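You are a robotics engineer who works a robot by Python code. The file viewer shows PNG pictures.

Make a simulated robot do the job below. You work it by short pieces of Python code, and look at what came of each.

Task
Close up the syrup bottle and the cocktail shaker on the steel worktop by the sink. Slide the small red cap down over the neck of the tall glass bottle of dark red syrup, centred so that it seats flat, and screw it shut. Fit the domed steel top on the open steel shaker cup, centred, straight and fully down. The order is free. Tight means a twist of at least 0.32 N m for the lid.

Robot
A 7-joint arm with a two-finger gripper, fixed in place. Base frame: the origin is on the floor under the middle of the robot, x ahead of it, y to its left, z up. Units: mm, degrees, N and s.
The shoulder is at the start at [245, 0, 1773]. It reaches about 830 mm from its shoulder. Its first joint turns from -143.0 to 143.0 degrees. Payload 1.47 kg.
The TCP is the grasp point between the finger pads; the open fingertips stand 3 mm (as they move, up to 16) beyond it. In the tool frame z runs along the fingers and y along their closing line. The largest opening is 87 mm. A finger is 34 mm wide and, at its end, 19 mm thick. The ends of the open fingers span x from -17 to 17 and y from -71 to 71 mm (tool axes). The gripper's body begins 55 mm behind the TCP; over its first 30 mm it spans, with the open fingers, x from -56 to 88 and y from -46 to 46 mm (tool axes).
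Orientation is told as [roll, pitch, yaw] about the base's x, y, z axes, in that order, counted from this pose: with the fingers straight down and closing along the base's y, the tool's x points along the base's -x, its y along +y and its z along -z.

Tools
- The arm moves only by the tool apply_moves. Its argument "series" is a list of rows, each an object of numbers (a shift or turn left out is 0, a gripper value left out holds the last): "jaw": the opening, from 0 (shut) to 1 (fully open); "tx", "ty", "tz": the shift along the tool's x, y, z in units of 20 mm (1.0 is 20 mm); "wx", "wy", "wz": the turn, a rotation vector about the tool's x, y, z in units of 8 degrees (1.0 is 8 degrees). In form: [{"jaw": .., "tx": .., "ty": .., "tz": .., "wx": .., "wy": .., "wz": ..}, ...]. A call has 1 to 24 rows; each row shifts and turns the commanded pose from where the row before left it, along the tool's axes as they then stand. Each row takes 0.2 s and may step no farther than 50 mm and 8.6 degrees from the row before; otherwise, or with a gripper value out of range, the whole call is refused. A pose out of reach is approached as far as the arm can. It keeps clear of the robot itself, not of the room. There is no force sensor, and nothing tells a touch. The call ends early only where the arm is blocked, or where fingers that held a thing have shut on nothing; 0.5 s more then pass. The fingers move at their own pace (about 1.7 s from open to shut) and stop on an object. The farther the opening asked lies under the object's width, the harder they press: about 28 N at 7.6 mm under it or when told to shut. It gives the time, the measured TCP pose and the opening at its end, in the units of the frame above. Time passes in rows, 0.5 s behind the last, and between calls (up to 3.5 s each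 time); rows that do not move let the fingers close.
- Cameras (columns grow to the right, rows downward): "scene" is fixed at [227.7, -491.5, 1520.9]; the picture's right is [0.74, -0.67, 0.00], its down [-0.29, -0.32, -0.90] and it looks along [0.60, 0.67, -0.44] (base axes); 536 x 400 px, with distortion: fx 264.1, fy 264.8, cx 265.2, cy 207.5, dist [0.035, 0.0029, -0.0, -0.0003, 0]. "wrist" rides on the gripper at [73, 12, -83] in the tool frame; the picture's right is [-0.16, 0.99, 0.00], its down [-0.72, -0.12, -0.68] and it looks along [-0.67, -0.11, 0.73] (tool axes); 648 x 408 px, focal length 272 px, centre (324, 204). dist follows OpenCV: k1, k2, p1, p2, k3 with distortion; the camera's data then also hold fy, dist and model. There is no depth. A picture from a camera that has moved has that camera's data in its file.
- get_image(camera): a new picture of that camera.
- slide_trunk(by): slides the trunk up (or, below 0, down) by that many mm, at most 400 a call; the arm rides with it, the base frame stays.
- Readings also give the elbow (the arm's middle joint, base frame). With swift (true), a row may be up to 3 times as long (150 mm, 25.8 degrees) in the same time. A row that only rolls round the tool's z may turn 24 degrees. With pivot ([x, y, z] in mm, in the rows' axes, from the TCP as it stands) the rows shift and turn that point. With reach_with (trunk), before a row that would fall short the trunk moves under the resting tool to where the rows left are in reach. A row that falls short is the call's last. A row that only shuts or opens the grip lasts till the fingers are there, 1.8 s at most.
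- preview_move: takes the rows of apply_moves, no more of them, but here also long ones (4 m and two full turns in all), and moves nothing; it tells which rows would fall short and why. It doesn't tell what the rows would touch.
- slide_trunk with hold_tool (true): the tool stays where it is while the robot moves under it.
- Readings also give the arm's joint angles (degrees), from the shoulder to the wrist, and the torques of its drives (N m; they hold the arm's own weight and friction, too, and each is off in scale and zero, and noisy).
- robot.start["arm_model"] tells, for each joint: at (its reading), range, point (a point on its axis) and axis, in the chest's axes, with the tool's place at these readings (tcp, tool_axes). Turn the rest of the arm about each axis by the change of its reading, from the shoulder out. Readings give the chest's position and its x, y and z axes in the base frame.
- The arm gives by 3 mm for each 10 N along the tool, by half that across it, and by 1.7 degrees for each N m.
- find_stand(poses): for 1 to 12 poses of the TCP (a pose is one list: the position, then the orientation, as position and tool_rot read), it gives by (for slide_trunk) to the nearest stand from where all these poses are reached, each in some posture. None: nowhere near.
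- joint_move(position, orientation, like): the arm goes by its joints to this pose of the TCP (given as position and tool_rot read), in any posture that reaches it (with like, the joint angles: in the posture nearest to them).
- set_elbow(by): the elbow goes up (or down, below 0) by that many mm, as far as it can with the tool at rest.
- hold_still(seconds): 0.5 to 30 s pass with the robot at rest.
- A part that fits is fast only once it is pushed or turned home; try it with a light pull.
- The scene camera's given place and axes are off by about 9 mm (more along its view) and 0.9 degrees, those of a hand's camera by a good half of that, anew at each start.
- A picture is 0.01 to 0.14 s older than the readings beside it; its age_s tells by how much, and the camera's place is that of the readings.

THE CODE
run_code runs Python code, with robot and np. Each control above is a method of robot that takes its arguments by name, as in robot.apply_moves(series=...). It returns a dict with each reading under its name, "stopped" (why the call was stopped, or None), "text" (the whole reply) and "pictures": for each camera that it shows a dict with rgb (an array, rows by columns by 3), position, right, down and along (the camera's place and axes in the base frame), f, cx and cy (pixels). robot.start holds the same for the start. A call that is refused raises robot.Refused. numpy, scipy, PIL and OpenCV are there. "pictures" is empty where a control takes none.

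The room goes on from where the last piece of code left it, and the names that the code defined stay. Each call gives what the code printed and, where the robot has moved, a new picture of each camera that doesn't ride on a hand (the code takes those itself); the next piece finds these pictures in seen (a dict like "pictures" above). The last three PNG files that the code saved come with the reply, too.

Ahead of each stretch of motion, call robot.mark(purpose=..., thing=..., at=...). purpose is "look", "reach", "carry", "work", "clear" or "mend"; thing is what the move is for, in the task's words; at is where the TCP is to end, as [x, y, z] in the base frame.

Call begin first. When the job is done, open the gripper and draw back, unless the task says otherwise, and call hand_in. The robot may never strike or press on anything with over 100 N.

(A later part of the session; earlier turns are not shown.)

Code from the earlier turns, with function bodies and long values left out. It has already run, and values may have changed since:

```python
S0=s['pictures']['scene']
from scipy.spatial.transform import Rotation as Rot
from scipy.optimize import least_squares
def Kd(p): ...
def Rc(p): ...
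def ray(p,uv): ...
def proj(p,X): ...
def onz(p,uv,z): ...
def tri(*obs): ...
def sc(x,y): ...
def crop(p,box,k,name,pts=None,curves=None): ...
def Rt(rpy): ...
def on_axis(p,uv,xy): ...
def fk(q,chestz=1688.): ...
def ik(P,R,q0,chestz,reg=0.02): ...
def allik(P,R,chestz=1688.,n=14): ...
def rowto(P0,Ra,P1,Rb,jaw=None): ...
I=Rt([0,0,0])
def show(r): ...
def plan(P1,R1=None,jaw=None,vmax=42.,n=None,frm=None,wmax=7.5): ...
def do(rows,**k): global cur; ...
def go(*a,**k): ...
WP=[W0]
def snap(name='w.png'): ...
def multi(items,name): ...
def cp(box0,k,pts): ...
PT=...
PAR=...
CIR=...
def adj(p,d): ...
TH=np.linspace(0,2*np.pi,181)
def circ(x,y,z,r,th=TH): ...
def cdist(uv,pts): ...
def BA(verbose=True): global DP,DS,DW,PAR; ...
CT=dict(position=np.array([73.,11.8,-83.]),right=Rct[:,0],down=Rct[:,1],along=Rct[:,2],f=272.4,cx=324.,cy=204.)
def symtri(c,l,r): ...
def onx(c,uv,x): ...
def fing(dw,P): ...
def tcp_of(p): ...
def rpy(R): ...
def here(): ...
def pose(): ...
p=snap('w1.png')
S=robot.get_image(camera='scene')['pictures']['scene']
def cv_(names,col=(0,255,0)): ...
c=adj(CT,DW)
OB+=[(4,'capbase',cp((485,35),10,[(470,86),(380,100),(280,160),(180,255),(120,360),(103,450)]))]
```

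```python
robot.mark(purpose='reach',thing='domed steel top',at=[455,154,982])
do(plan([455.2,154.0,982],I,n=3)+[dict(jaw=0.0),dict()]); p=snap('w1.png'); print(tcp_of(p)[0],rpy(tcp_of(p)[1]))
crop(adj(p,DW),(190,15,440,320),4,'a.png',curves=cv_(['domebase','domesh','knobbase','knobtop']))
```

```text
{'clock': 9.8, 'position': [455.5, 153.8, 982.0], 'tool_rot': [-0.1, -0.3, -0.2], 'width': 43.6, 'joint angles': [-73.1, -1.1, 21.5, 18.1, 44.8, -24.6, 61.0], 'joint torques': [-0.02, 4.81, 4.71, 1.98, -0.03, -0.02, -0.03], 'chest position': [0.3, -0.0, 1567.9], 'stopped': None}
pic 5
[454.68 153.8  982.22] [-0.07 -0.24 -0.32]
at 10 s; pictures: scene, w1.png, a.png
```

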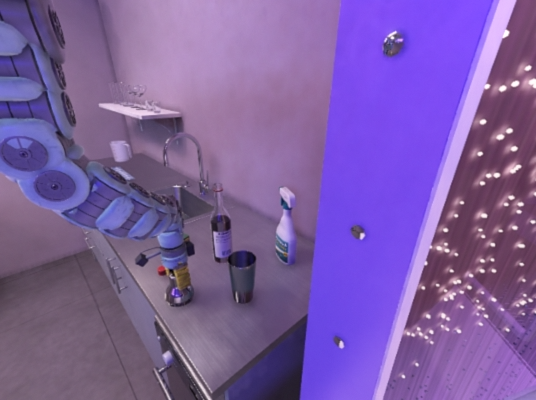

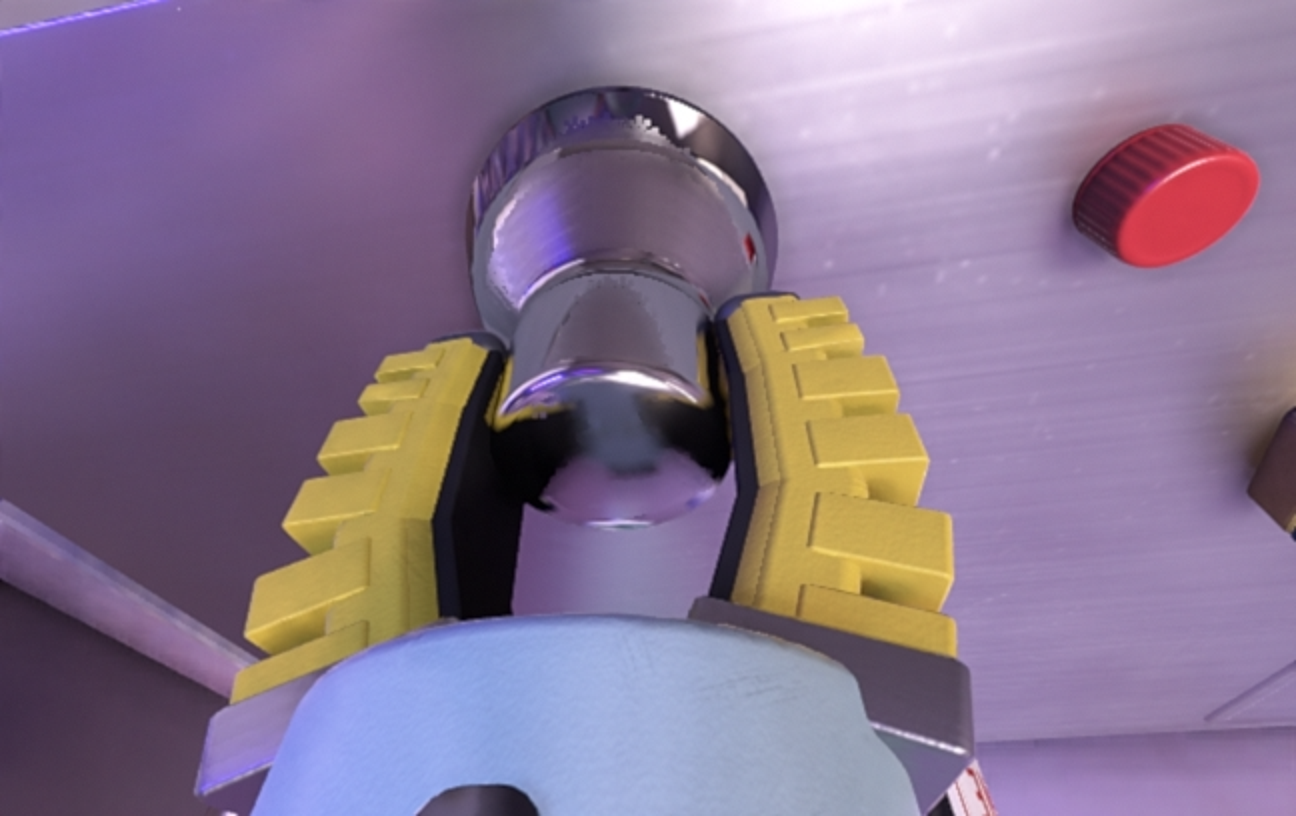

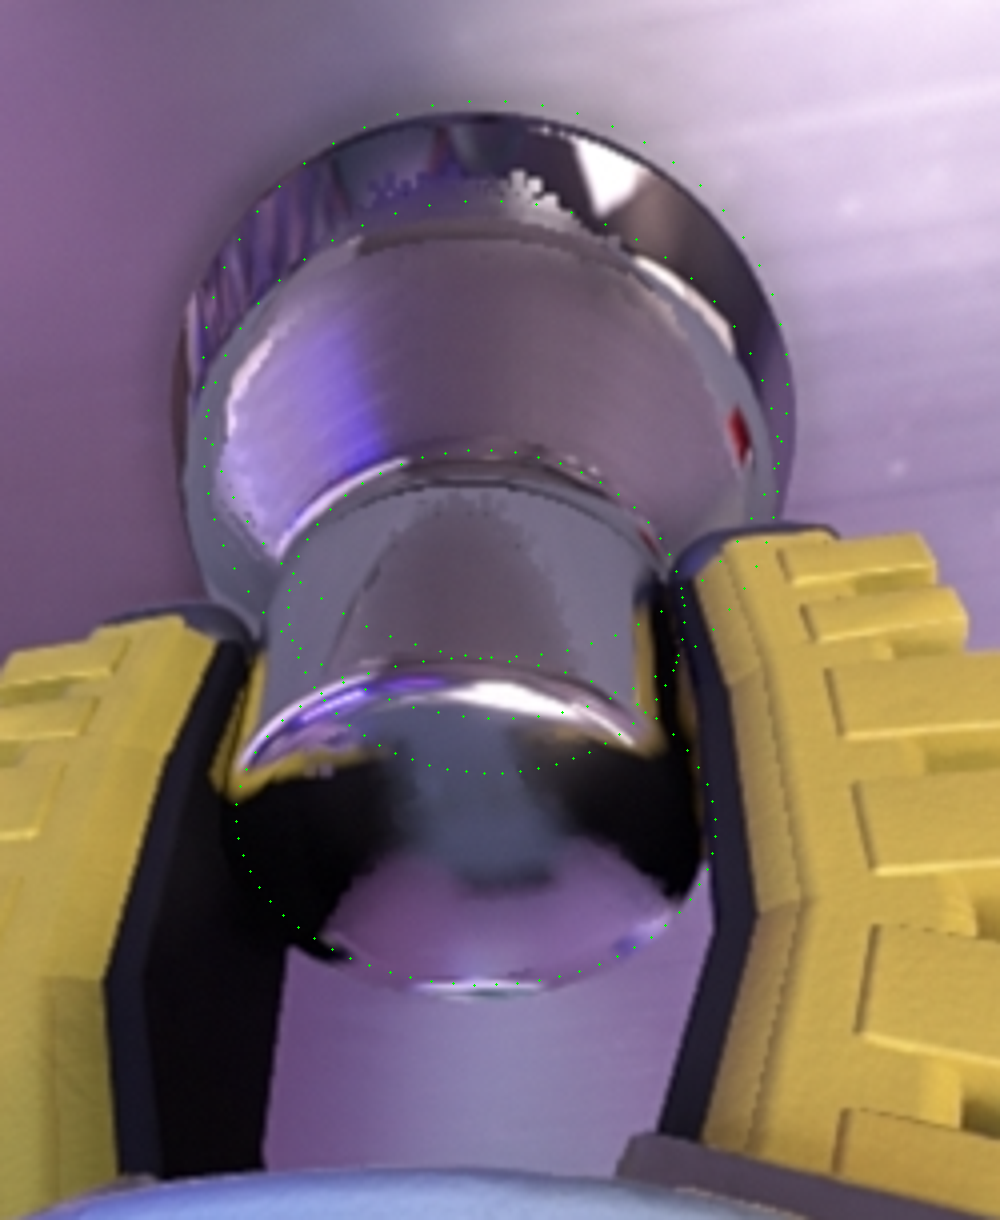

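```python
def bez(ctrl,R1=None,jaw=None,vmax=36.,frm=None,n=None,wmax=7.5,rv=None):
    Pa,Ra=frm if frm else pose(); C=np.array([Pa]+[list(c) for c in ctrl],float); R1=Ra if R1 is None else R1
    u=np.linspace(0,1,400);from math import comb;m=len(C)-1
    B=sum(comb(m,i)*(u**i*(1-u)**(m-i))[:,None]*C[i] for i in range(m+1))
    s=np.r_[0,np.cumsum(np.linalg.norm(np.diff(B,axis=0),axis=1))]
    if rv is None: rv=Rot.from_matrix(Ra.T@R1).as_rotvec()
    if n is None: n=int(np.ceil(max(s[-1]/vmax,np.degrees(np.linalg.norm(rv))/wmax)))+1
    w=np.ones(n);w[0]=w[-1]=.5;t=np.r_[0,np.cumsum(w)/w.sum()]
    ps=[(np.array([np.interp(a*s[-1],s,B[:,k]) for k in range(3)]),Ra@Rot.from_rotvec(rv*a).as_matrix()) for a in t]
    global PS;PS=ps
    return [rowto(*ps[i],*ps[i+1],jaw) for i in range(n)]
rows=bez([[455,154,1120],[480,132,1155],[570,51,1150]],I)
print(np.array([p for p,_ in PS]));print(robot.preview_move(series=rows)['text'])
robot.mark(purpose='carry',thing='domed steel top',at=[600,25,1110])
do(rows); p=snap('w1.png'); print(tcp_of(p)[0],rpy(tcp_of(p)[1]))
S=robot.get_image(camera='scene')['pictures']['scene'];crop(S,(180,180,290,310),8,'s.png')
```

```text
[[ 454.68  153.8   982.22]
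 [ 454.86  153.7   999.37]
 [ 456.33  152.51 1033.61]
 [ 460.22  149.18 1067.5 ]
 [ 468.56  141.85 1099.87]
 [ 484.26  127.91 1126.67]
 [ 506.75  107.81 1142.57]
 [ 531.77   85.37 1149.09]
 [ 557.25   62.47 1150.44]
 [ 570.     51.   1150.  ]]
every row is in reach
{'clock': 12.1, 'position': [570.6, 53.2, 1150.0], 'tool_rot': [0.1, 0.0, 0.0], 'width': 43.6, 'joint angles': [-29.2, 5.0, 29.9, 24.9, 62.4, -36.5, 37.9], 'joint torques': [-0.22, 8.67, 4.34, 1.76, -0.07, 0.2, -0.04], 'chest position': [0.3, -0.0, 1568.2], 'stopped': None}
pic 6
[ 570.13   52.41 1150.35] [ 0.03  0.03 -0.1 ]
at 12 s; pictures: scene, w1.png, s.png
```

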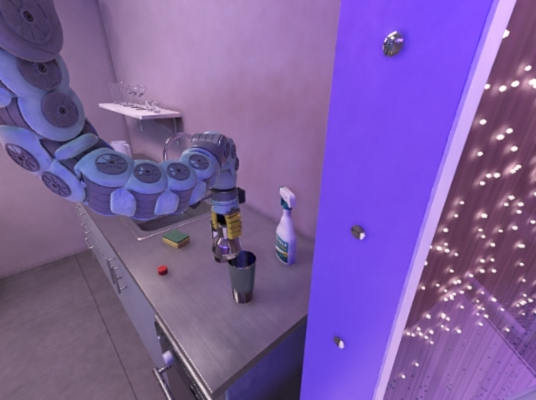

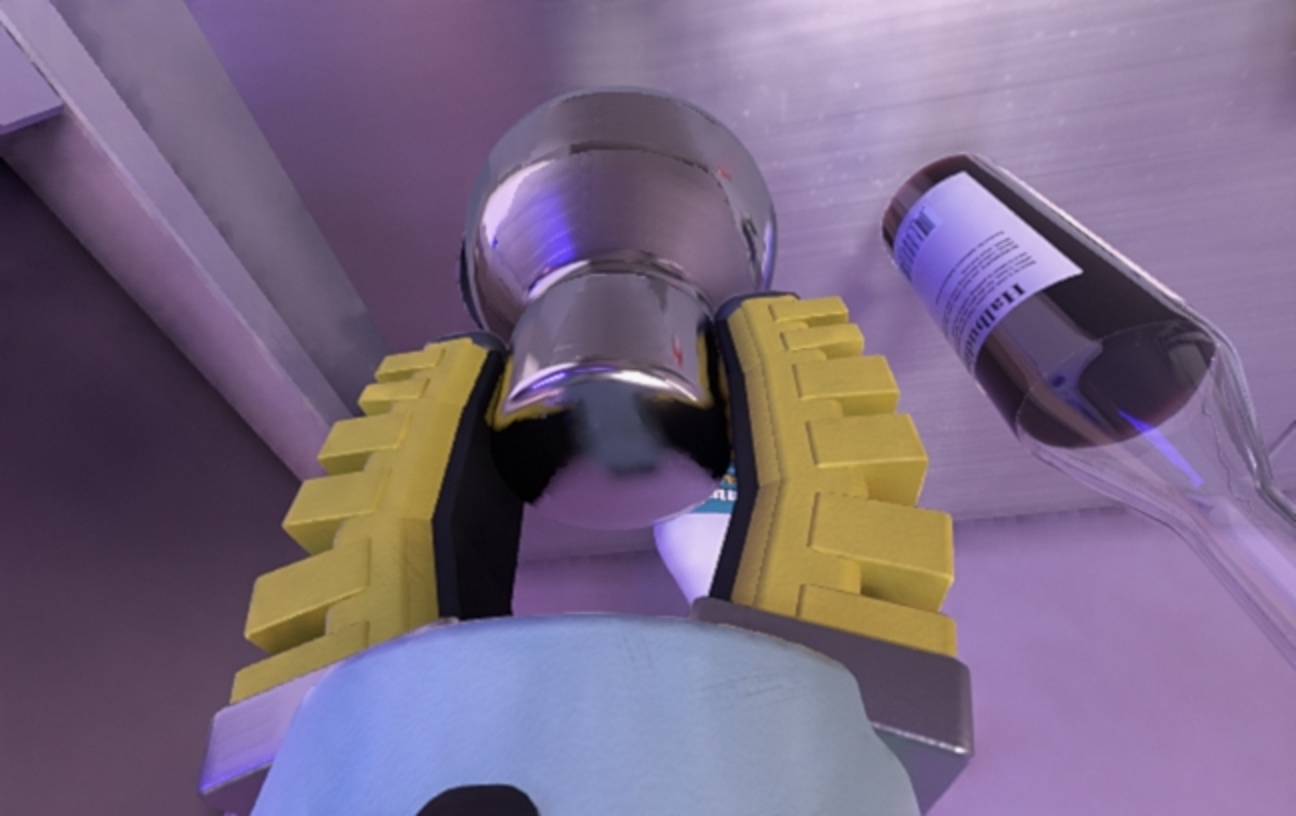

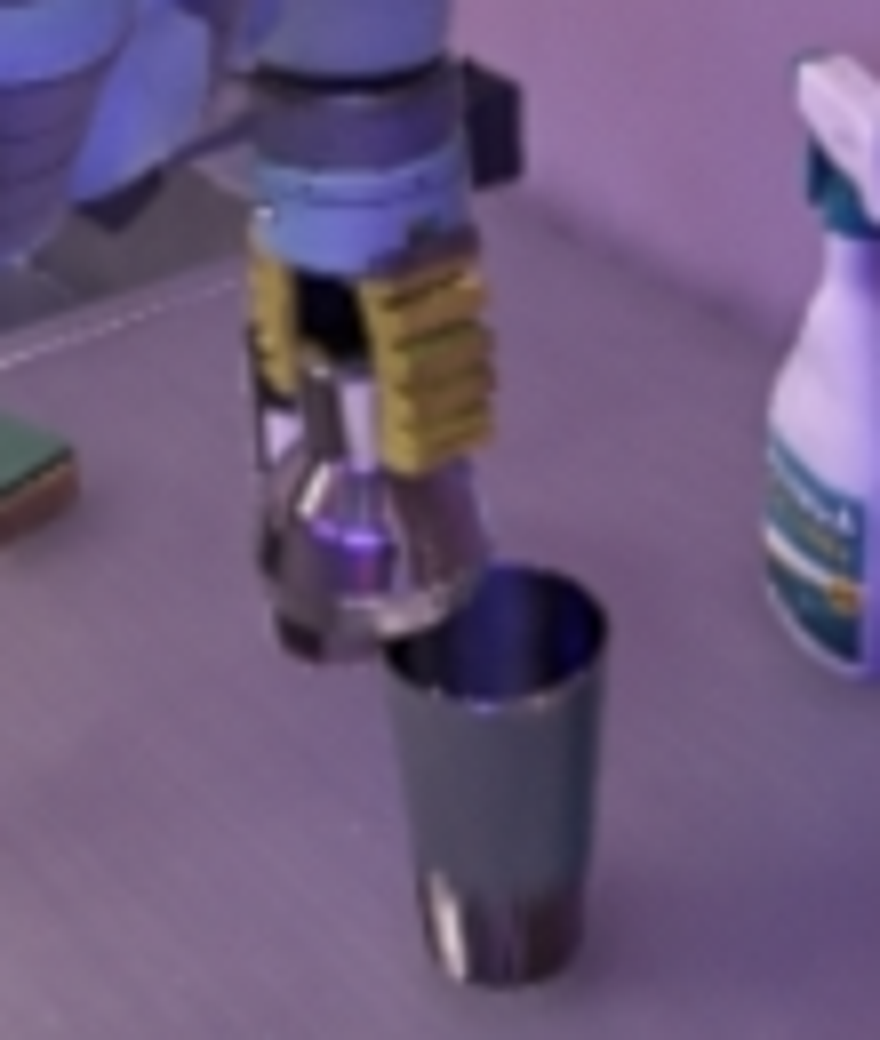

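```python
OB=[o for o in OB if not(o[0]=='s' and o[1]=='domebase')]
PAR.update(flz=922,d5x=455,d5y=153)
CIR.update(domebase=('domex','domey','flz','domer'),d5base=('d5x','d5y','flz','domer'),d5sk=('d5x','d5y','skz','skr'),d5kb=('d5x','d5y','kbz','kr'),d5kt=('d5x','d5y','ktz','ktr'))
OB+=[(5,'d5base',cp((190,15),4,[(480,112),(400,122),(320,155),(250,210),(200,285),(560,122),(640,155),(710,210),(765,290)]))]
OB+=[(5,'d5sk',cp((190,15),4,[(175,450),(185,520),(793,440),(783,505)]))]
BA()
multi([(adj(WP[5],DW),(530,55,640,140),8,cv_(['captop','capbase']))],'b.png')
crop(adj(WP[5],DW),(220,30,400,200),6,'a.png',curves=cv_(['d5base','d5kb','d5kt']))
crop(adj(WP[6],DW),(220,30,400,200),6,'c.png',curves=cv_(['cuprim']))
```

```text
1 cuprim -0.17 0.38 | 2 cuprim 0.03 0.27 | 0 cuprim 0.17 0.3 | s cuprim -0.09 0.26 | 1 cupbase -0.22 0.4 | 2 cupbase 0.16 0.2 | s cupbase 0.0 0.06 | 3 domebase 0.2 0.24 | 2 domebase 0.14 0.3 | 3 domesh -0.09 0.47 | 2 domesh -0.12 0.38 | 3 knobbase -0.25 0.4 | 2 knobbase -0.36 0.49 | 3 knobtop 0.22 0.41 | 2 knobtop 0.02 0.28 | 3 captop -0.06 0.27 | 2 captop -0.13 0.28 | s captop 0.32 0.15 | 3 capbase -0.15 0.33 | 2 capbase -0.19 0.22 | s capbase -0.11 0.16 | 4 domebase -0.28 0.41 | 4 domeskirt 0.23 0.65 | 3 domeskirt -0.08 0.3 | 2 domeskirt 0.02 0.31 | 4 domesh 0.22 0.53 | 4 knobbase 0.23 0.42 | 4 knobtop -0.22 0.59 | 4 captop 0.05 0.12 | 4 capbase 0.12 0.19 | 5 d5base 0.02 0.21 | 5 d5sk -0.11 0.58 | corner_far 0 [0.11 0.44] | corner_far 1 [0.53 0.25] | corner_far 2 [-0.81 -1.11] | corner_near 2 [-0.    0.03] | corner_near s [-0.06  0.02] | sponge1 1 [ 0.45 -0.25] | sponge1 2 [-0.27  0.14] | sponge1 3 [0.55 0.17] | sponge1 4 [-0.56 -0.06] | sinkc 1 [-1.47  0.03] | sinkc 3 [-0.18  0.11] | sinkc 4 [ 1.55 -0.12] | 
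extra [-0.29 -0.12  0.17  0.02  0.11 -0.17  0.18 -0.21  0.27 -0.04  0.16  0.12 -0.37 -0.23 -0.34 -0.74 -0.35 -0.29 -0.27 -0.08 -0.   -0.31  0.26 -0.04
 -0.32 -0.25 -0.35]

DW [ 4.98 -0.22 -1.03  0.    0.4   0.08] [0.33 2.26 2.43 0.14 0.11 0.06] 
DS [-2.41  0.09  6.86 -0.    0.24 -0.01] [3.87 4.02 5.71 0.32 0.25 0.29]
{'zt': (910.7, 3.3), 'cupx': (600.0, 1.7), 'cupy': (24.4, 0.8), 'cupz': (1050.6, 3.0), 'cupr': (41.3, 0.2), 'cuprb': (30.6, 0.7), 'domex': (454.4, 1.6), 'domey': (154.1, 0.6), 'domer': (43.0, 0.3), 'domesz': (937.7, 3.3), 'domesr': (37.6, 0.2), 'kbz': (965.6, 3.3), 'kr': (22.4, 0.3), 'ktz': (998.6, 3.1), 'capx': (462.0, 1.7), 'capy': (297.8, 0.8), 'capr': (16.0, 0.4), 'capz': (929.0, 3.2), 'skz': (933.7, 3.4), 'skr': (41.1, 0.4), 'ktr': (21.8, 0.2), 'captr': (15.4, 0.1), 'flz': (921.6, 3.3), 'd5x': (454.3, 1.6), 'd5y': (152.9, 0.6)}
at 12 s; pictures: b.png, a.png, c.png
```

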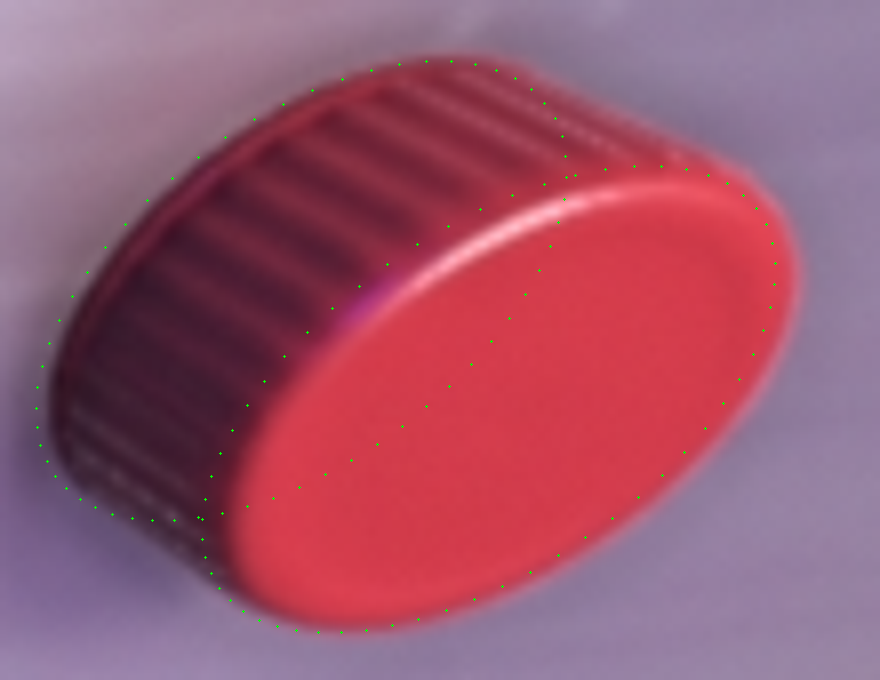

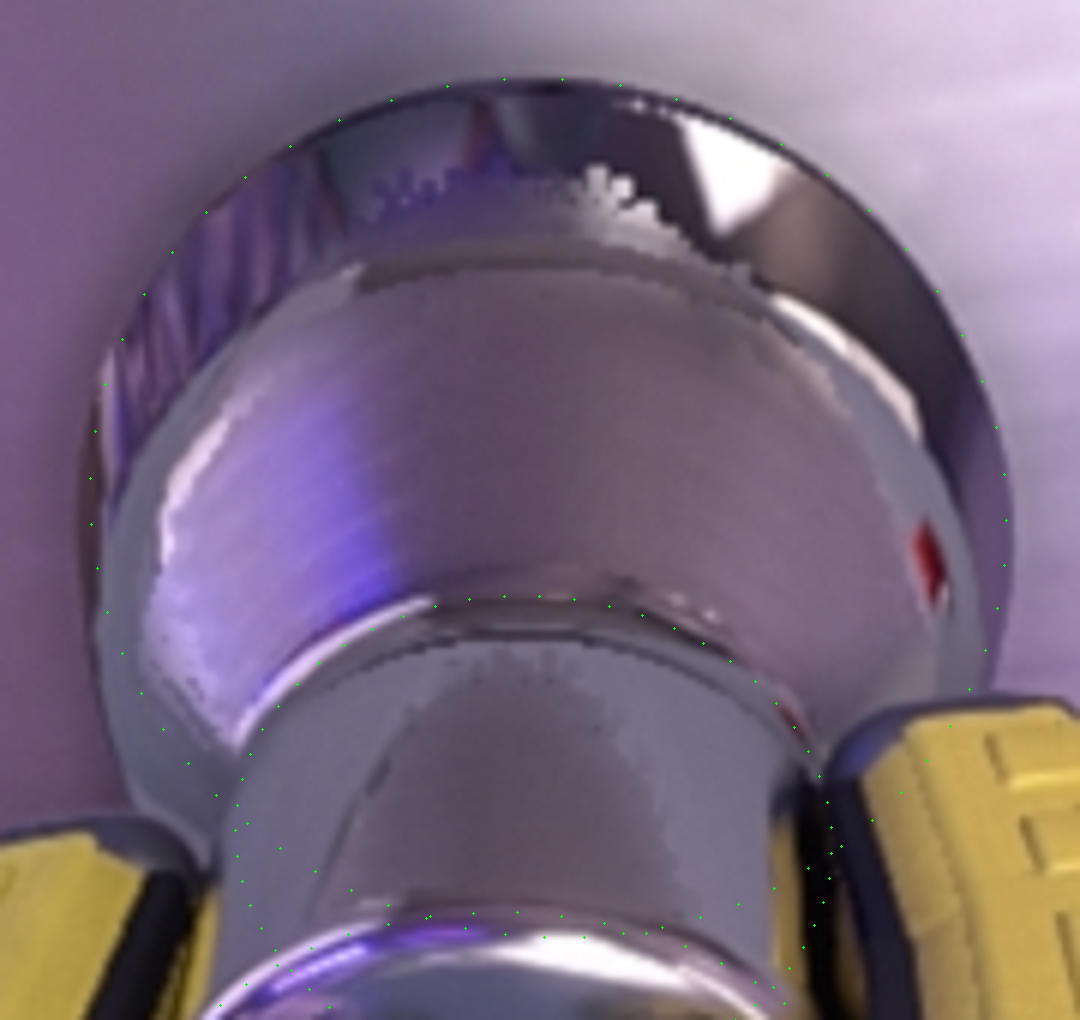

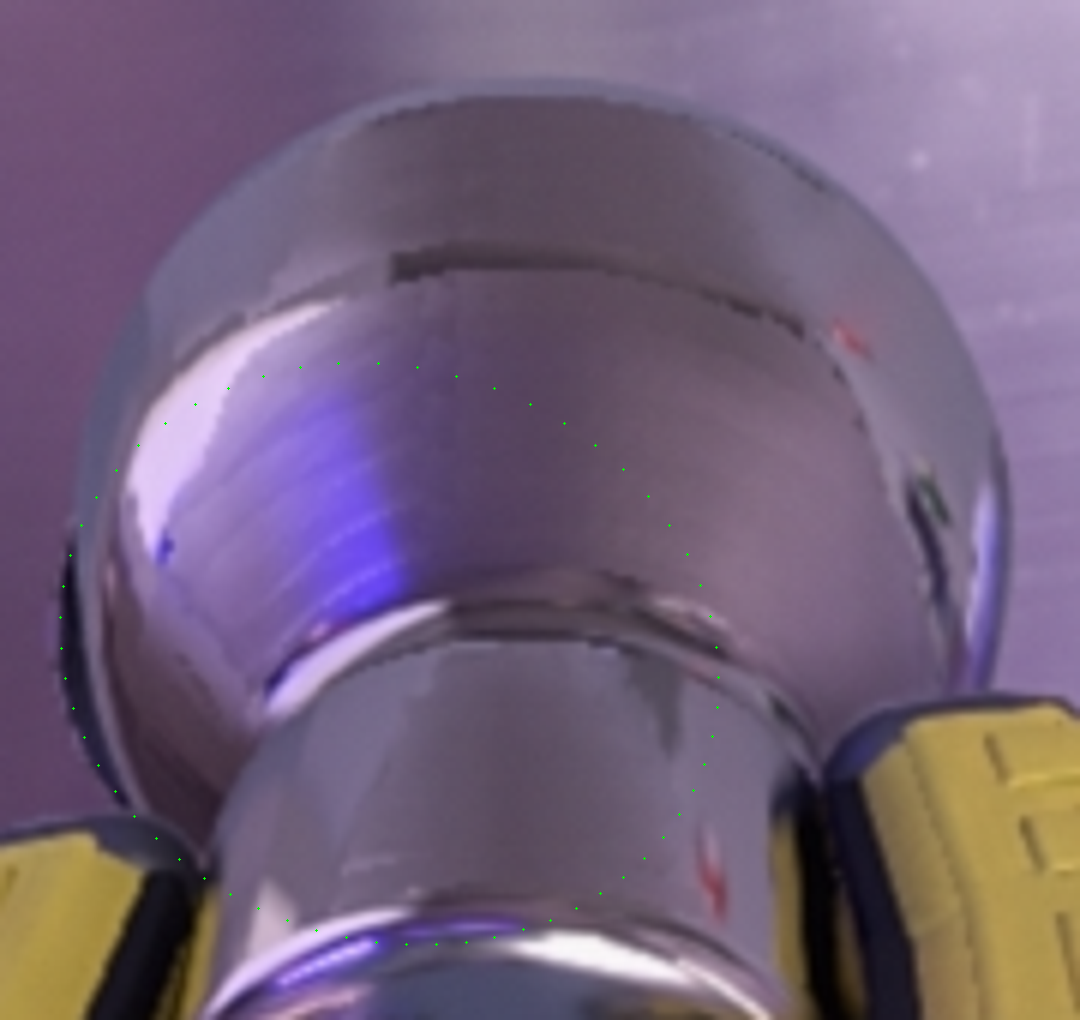

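```python
OB+=[(5,'captop',cp((530,55),8,[(660,162),(520,205),(370,295),(265,410),(228,510),(260,600),(360,633),(520,590),(680,485),(780,360),(804,270),(770,190)]))]
OB+=[(5,'capbase',cp((530,55),8,[(450,56),(360,76),(250,128),(150,212),(80,310),(50,410)]))]
OB+=[(6,'cuprim',cp((220,30),6,[(68,550),(60,620),(70,715),(108,785)]))]
BA(False)
Pg,Rg=tcp_of(WP[5]);off=np.array([PAR['d5x'],PAR['d5y']])-Pg[:2];tgt=np.array([PAR['cupx'],PAR['cupy']])-off;print(off,tgt)
robot.mark(purpose='carry',thing='domed steel top',at=[float(tgt[0]),float(tgt[1]),1111])
do(bez([[*tgt,1150],[*tgt,1131]],Rg,n=4)); p=snap('w1.png'); print(tcp_of(p)[0],rpy(tcp_of(p)[1]))
crop(adj(p,DW),(220,10,400,180),6,'c.png',curves=cv_(['cuprim','cupbase']))
S=robot.get_image(camera='scene')['pictures']['scene'];crop(adj(S,DS),(200,200,290,310),10,'s.png',curves=cv_(['cuprim']))
```

```text
DW [ 4.97 -0.19 -1.01  0.07  0.41  0.09] [0.32 2.25 2.42 0.12 0.11 0.06] 
DS [-2.09  0.47  6.81  0.02  0.2   0.07] [3.79 4.03 5.66 0.32 0.25 0.29]
{'zt': (911.5, 3.2), 'cupx': (599.6, 1.6), 'cupy': (24.5, 0.7), 'cupz': (1050.7, 3.0), 'cupr': (41.3, 0.2), 'cuprb': (31.0, 0.7), 'domex': (454.0, 1.6), 'domey': (154.3, 0.6), 'domer': (43.0, 0.3), 'domesz': (937.9, 3.3), 'domesr': (37.6, 0.2), 'kbz': (965.9, 3.3), 'kr': (22.4, 0.3), 'ktz': (998.9, 3.1), 'capx': (461.3, 1.6), 'capy': (297.5, 0.8), 'capr': (15.9, 0.3), 'capz': (930.3, 3.1), 'skz': (933.8, 3.4), 'skr': (41.1, 0.4), 'ktr': (21.8, 0.2), 'captr': (15.3, 0.1), 'flz': (921.5, 3.3), 'd5x': (454.2, 1.6), 'd5y': (152.5, 0.7)}
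[-0.47 -1.28] [600.05  25.76]
{'clock': 13.4, 'position': [600.4, 25.4, 1130.6], 'tool_rot': [-0.4, -0.2, 0.1], 'width': 43.6, 'joint angles': [-34.3, 5.9, 30.2, 20.2, 57.7, -34.3, 25.8], 'joint torques': [0.3, 8.32, 5.6, 2.31, 0.02, 0.07, 0.01], 'chest position': [0.3, -0.0, 1568.1], 'stopped': None}
pic 7
[ 600.5    25.87 1130.43] [-0.34 -0.12  0.05]
at 13 s; pictures: scene, w1.png, c.png, s.png
```

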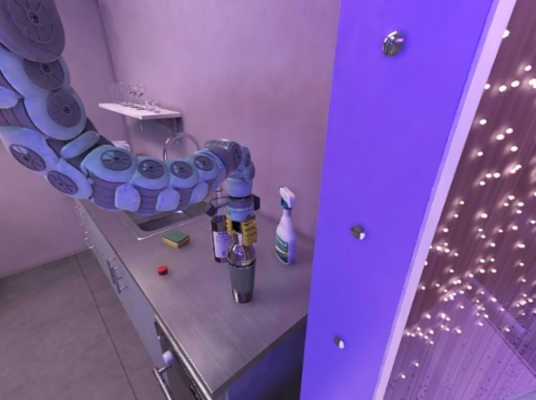

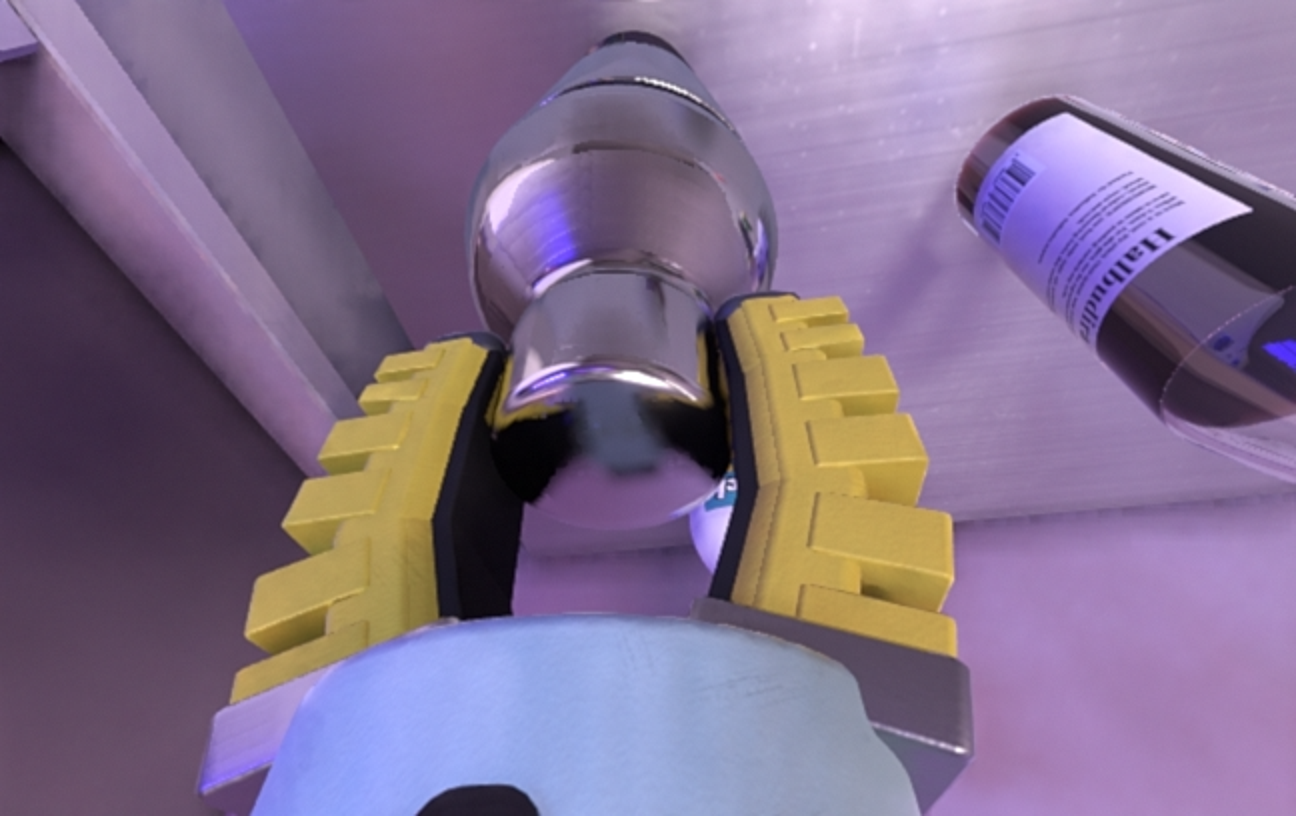

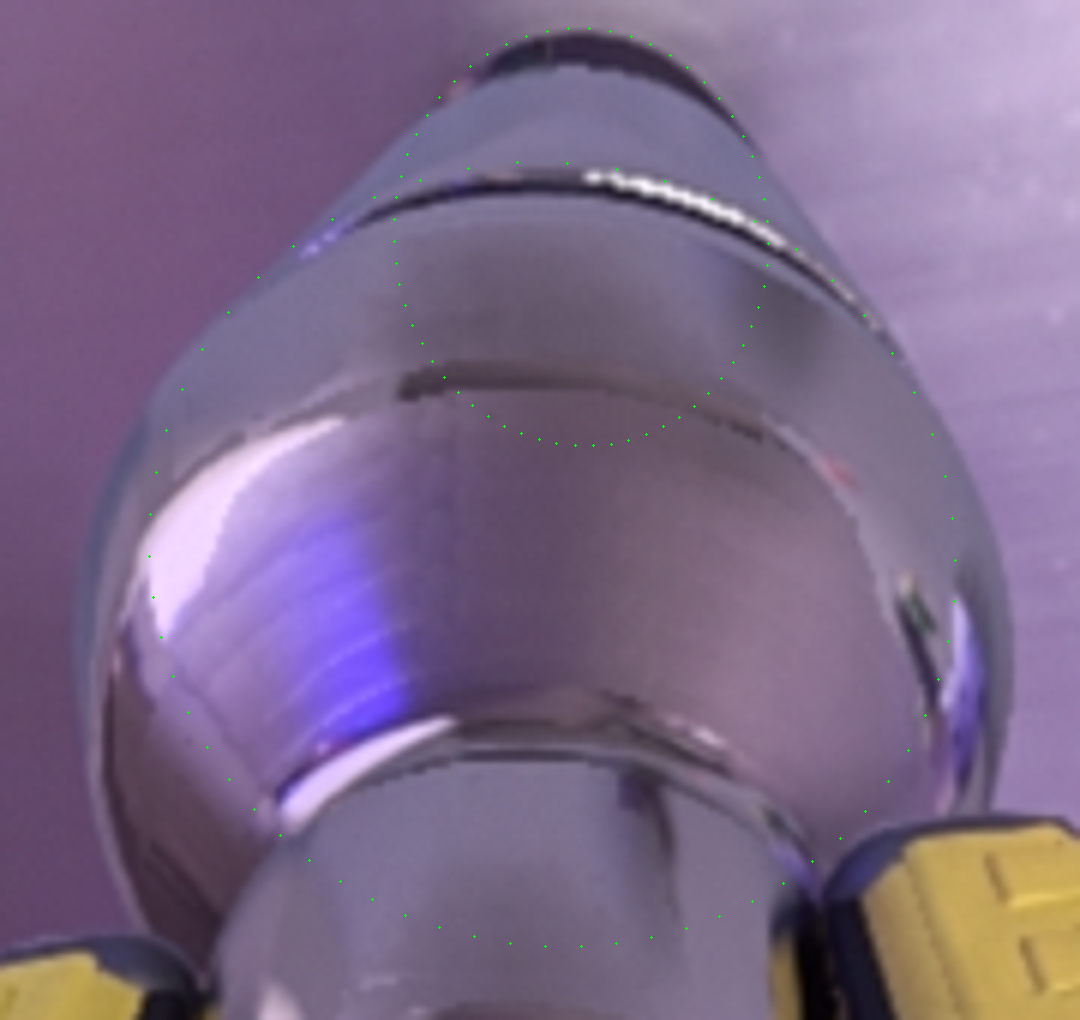

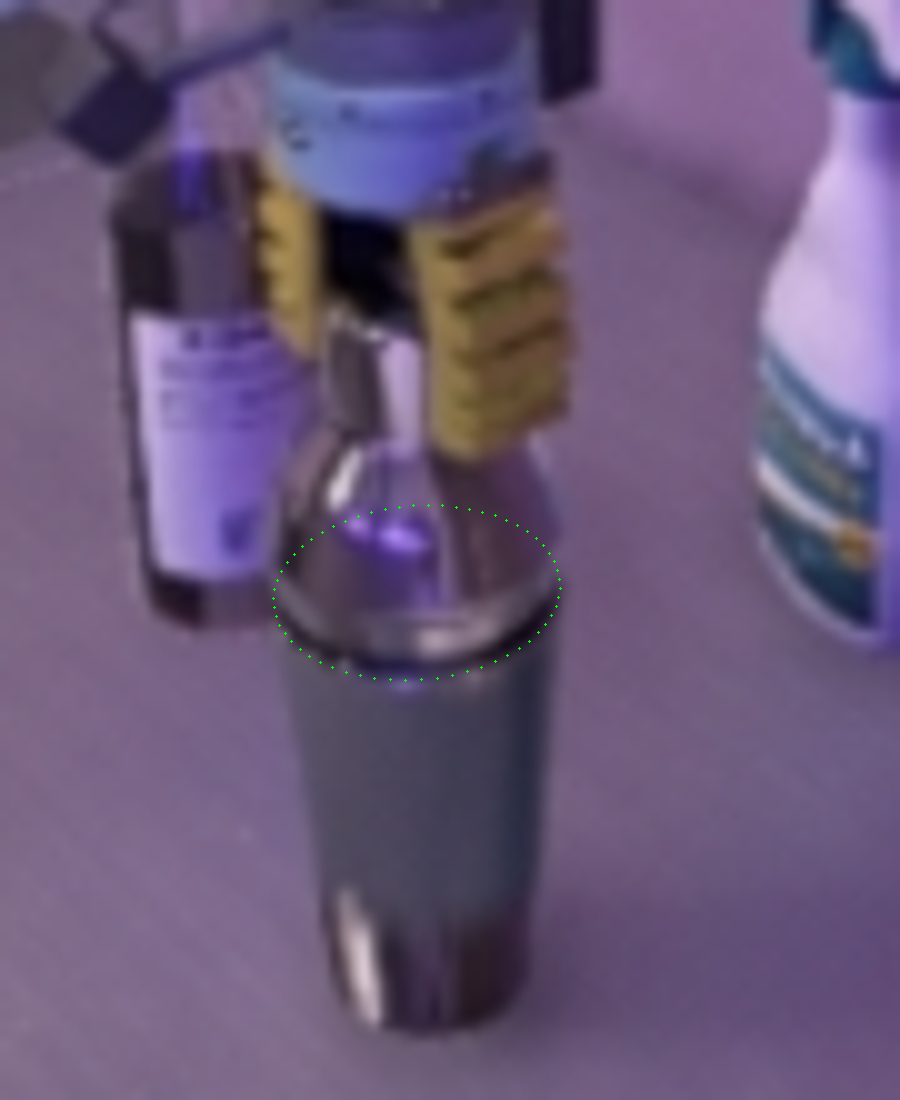

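```python
def fitxy(cam,pts,z,r,x0):
    s=least_squares(lambda x:cdist(proj(cam,circ(x[0],x[1],z,r)),pts),x0);return s.x,s.fun.std()
c7=adj(WP[7],DW);P7,R7=tcp_of(WP[7])
rim7=cp((220,10),6,[(312,243),(370,210),(450,183),(510,175),(595,175),(660,187),(720,208),(780,240),(840,288),(880,328)])
a=fitxy(c7,rim7,PAR['cupz'],PAR['cupr'],[600,25]);
b=fitxy(c7,[o for o in OB if o[1]=='d5base'][0][2],PAR['flz']+P7[2]-Pg[2],PAR['domer'],[600,25]);print(a,b)
d=a[0]-b[0];print(d)
if np.linalg.norm(d)<1.5:
    tgt=P7[:2]+d
    go([*tgt,1113],Rg,n=4); p=snap('w1.png'); print(tcp_of(p)[0],rpy(tcp_of(p)[1]))
    crop(adj(p,DW),(220,10,400,180),6,'c.png',curves=cv_(['cuprim','cupbase']))
    S=robot.get_image(camera='scene')['pictures']['scene'];crop(adj(S,DS),(200,200,290,310),10,'s.png',curves=cv_(['cuprim']))
```

```text
(array([600.34,  25.1 ]), np.float64(0.3175487082341327)) (array([599.84,  24.82]), np.float64(0.2244081879344782))
[0.49 0.28]
{'clock': 14.5, 'position': [602.1, 25.6, 1116.2], 'tool_rot': [0.1, -0.3, -0.4], 'width': 43.6, 'joint angles': [-36.1, 5.8, 29.3, 19.0, 55.7, -33.1, 24.3], 'joint torques': [-0.24, 5.3, 4.42, 1.27, -0.21, 0.72, -0.05], 'chest position': [0.4, -0.0, 1568.3], 'stopped': None}
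pic 8
[ 601.44   26.76 1115.27] [ 0.15 -0.16 -0.44]
at 14 s; pictures: scene, w1.png, c.png, s.png
```

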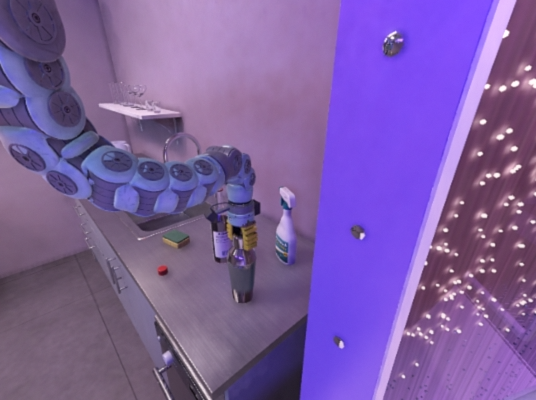

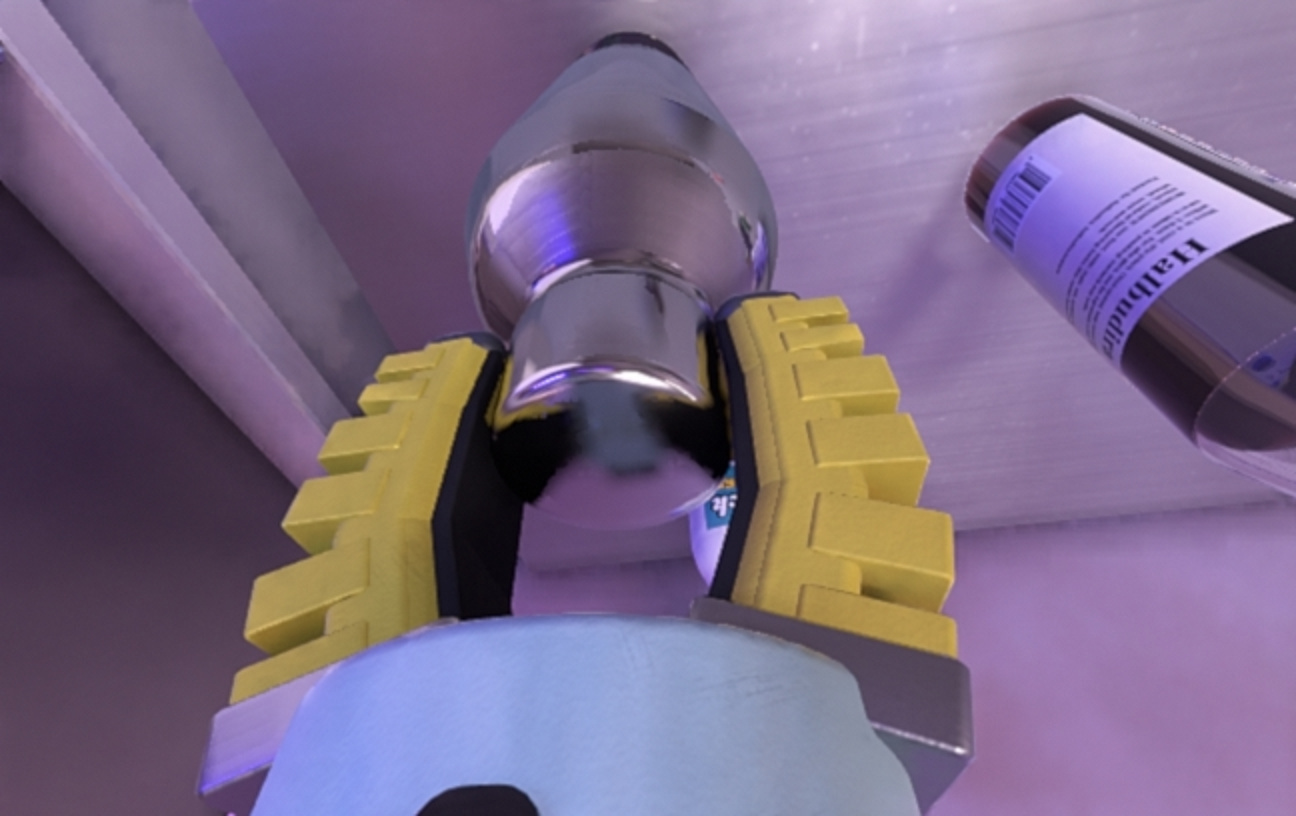

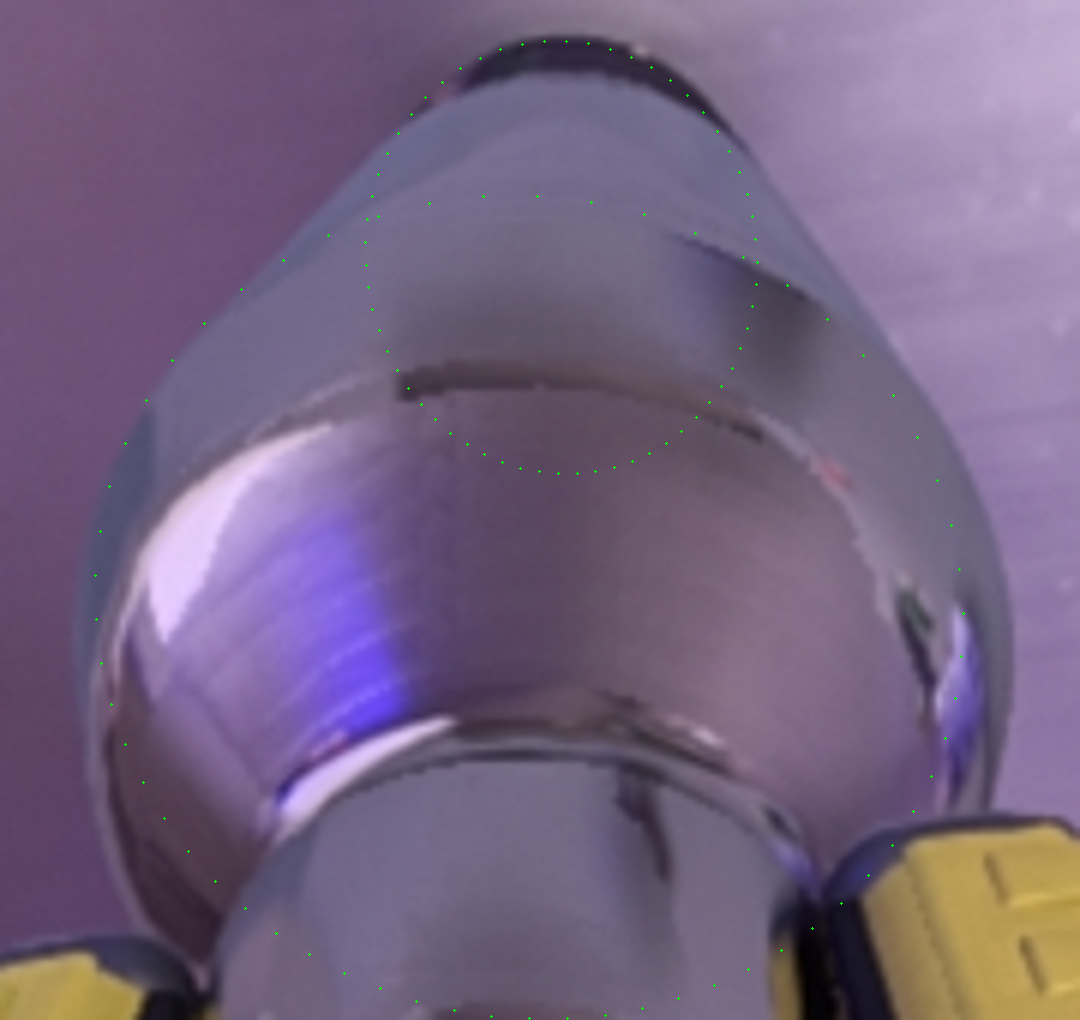

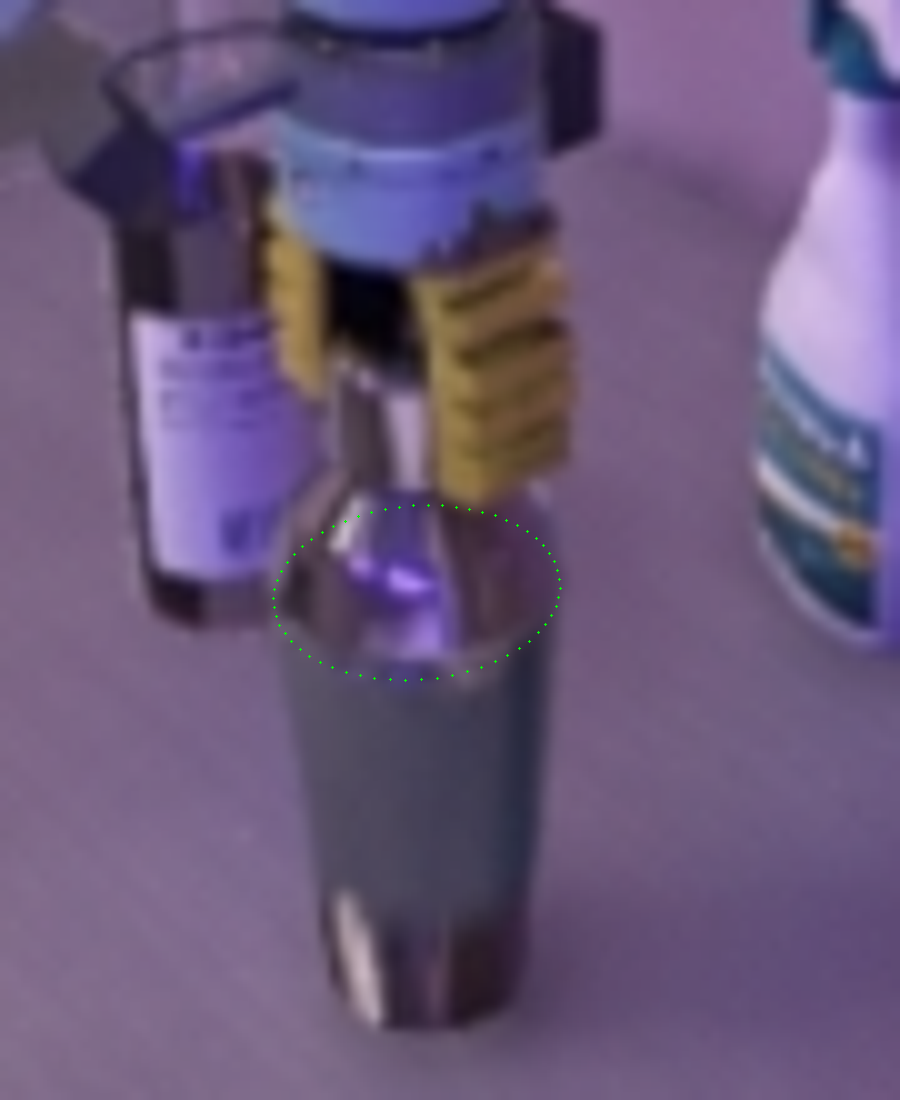

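```python
robot.mark(purpose='work',thing='domed steel top',at=[601,26,1111])
do([dict(tz=.15)]*3+[dict()]); p=snap('w1.png'); print(tcp_of(p)[0],rpy(tcp_of(p)[1]))
crop(adj(p,DW),(220,10,400,180),6,'c.png',curves=cv_(['cuprim','cupbase']))
S=robot.get_image(camera='scene')['pictures']['scene'];crop(adj(S,DS),(200,200,290,310),10,'s.png',curves=cv_(['cuprim']))
```

```text
{'clock': 15.4, 'position': [603.7, 27.3, 1112.4], 'tool_rot': [0.2, -0.4, -0.2], 'width': 44.4, 'joint angles': [-36.6, 5.8, 29.1, 18.6, 55.1, -32.8, 23.6], 'joint torques': [0.15, -5.43, 0.43, -5.9, -0.33, 0.41, 0.03], 'chest position': [0.6, -0.3, 1568.8], 'stopped': None}
pic 9
[ 604.58   27.55 1112.62] [ 0.28 -0.37 -0.27]
at 15 s; pictures: scene, w1.png, c.png, s.png
```

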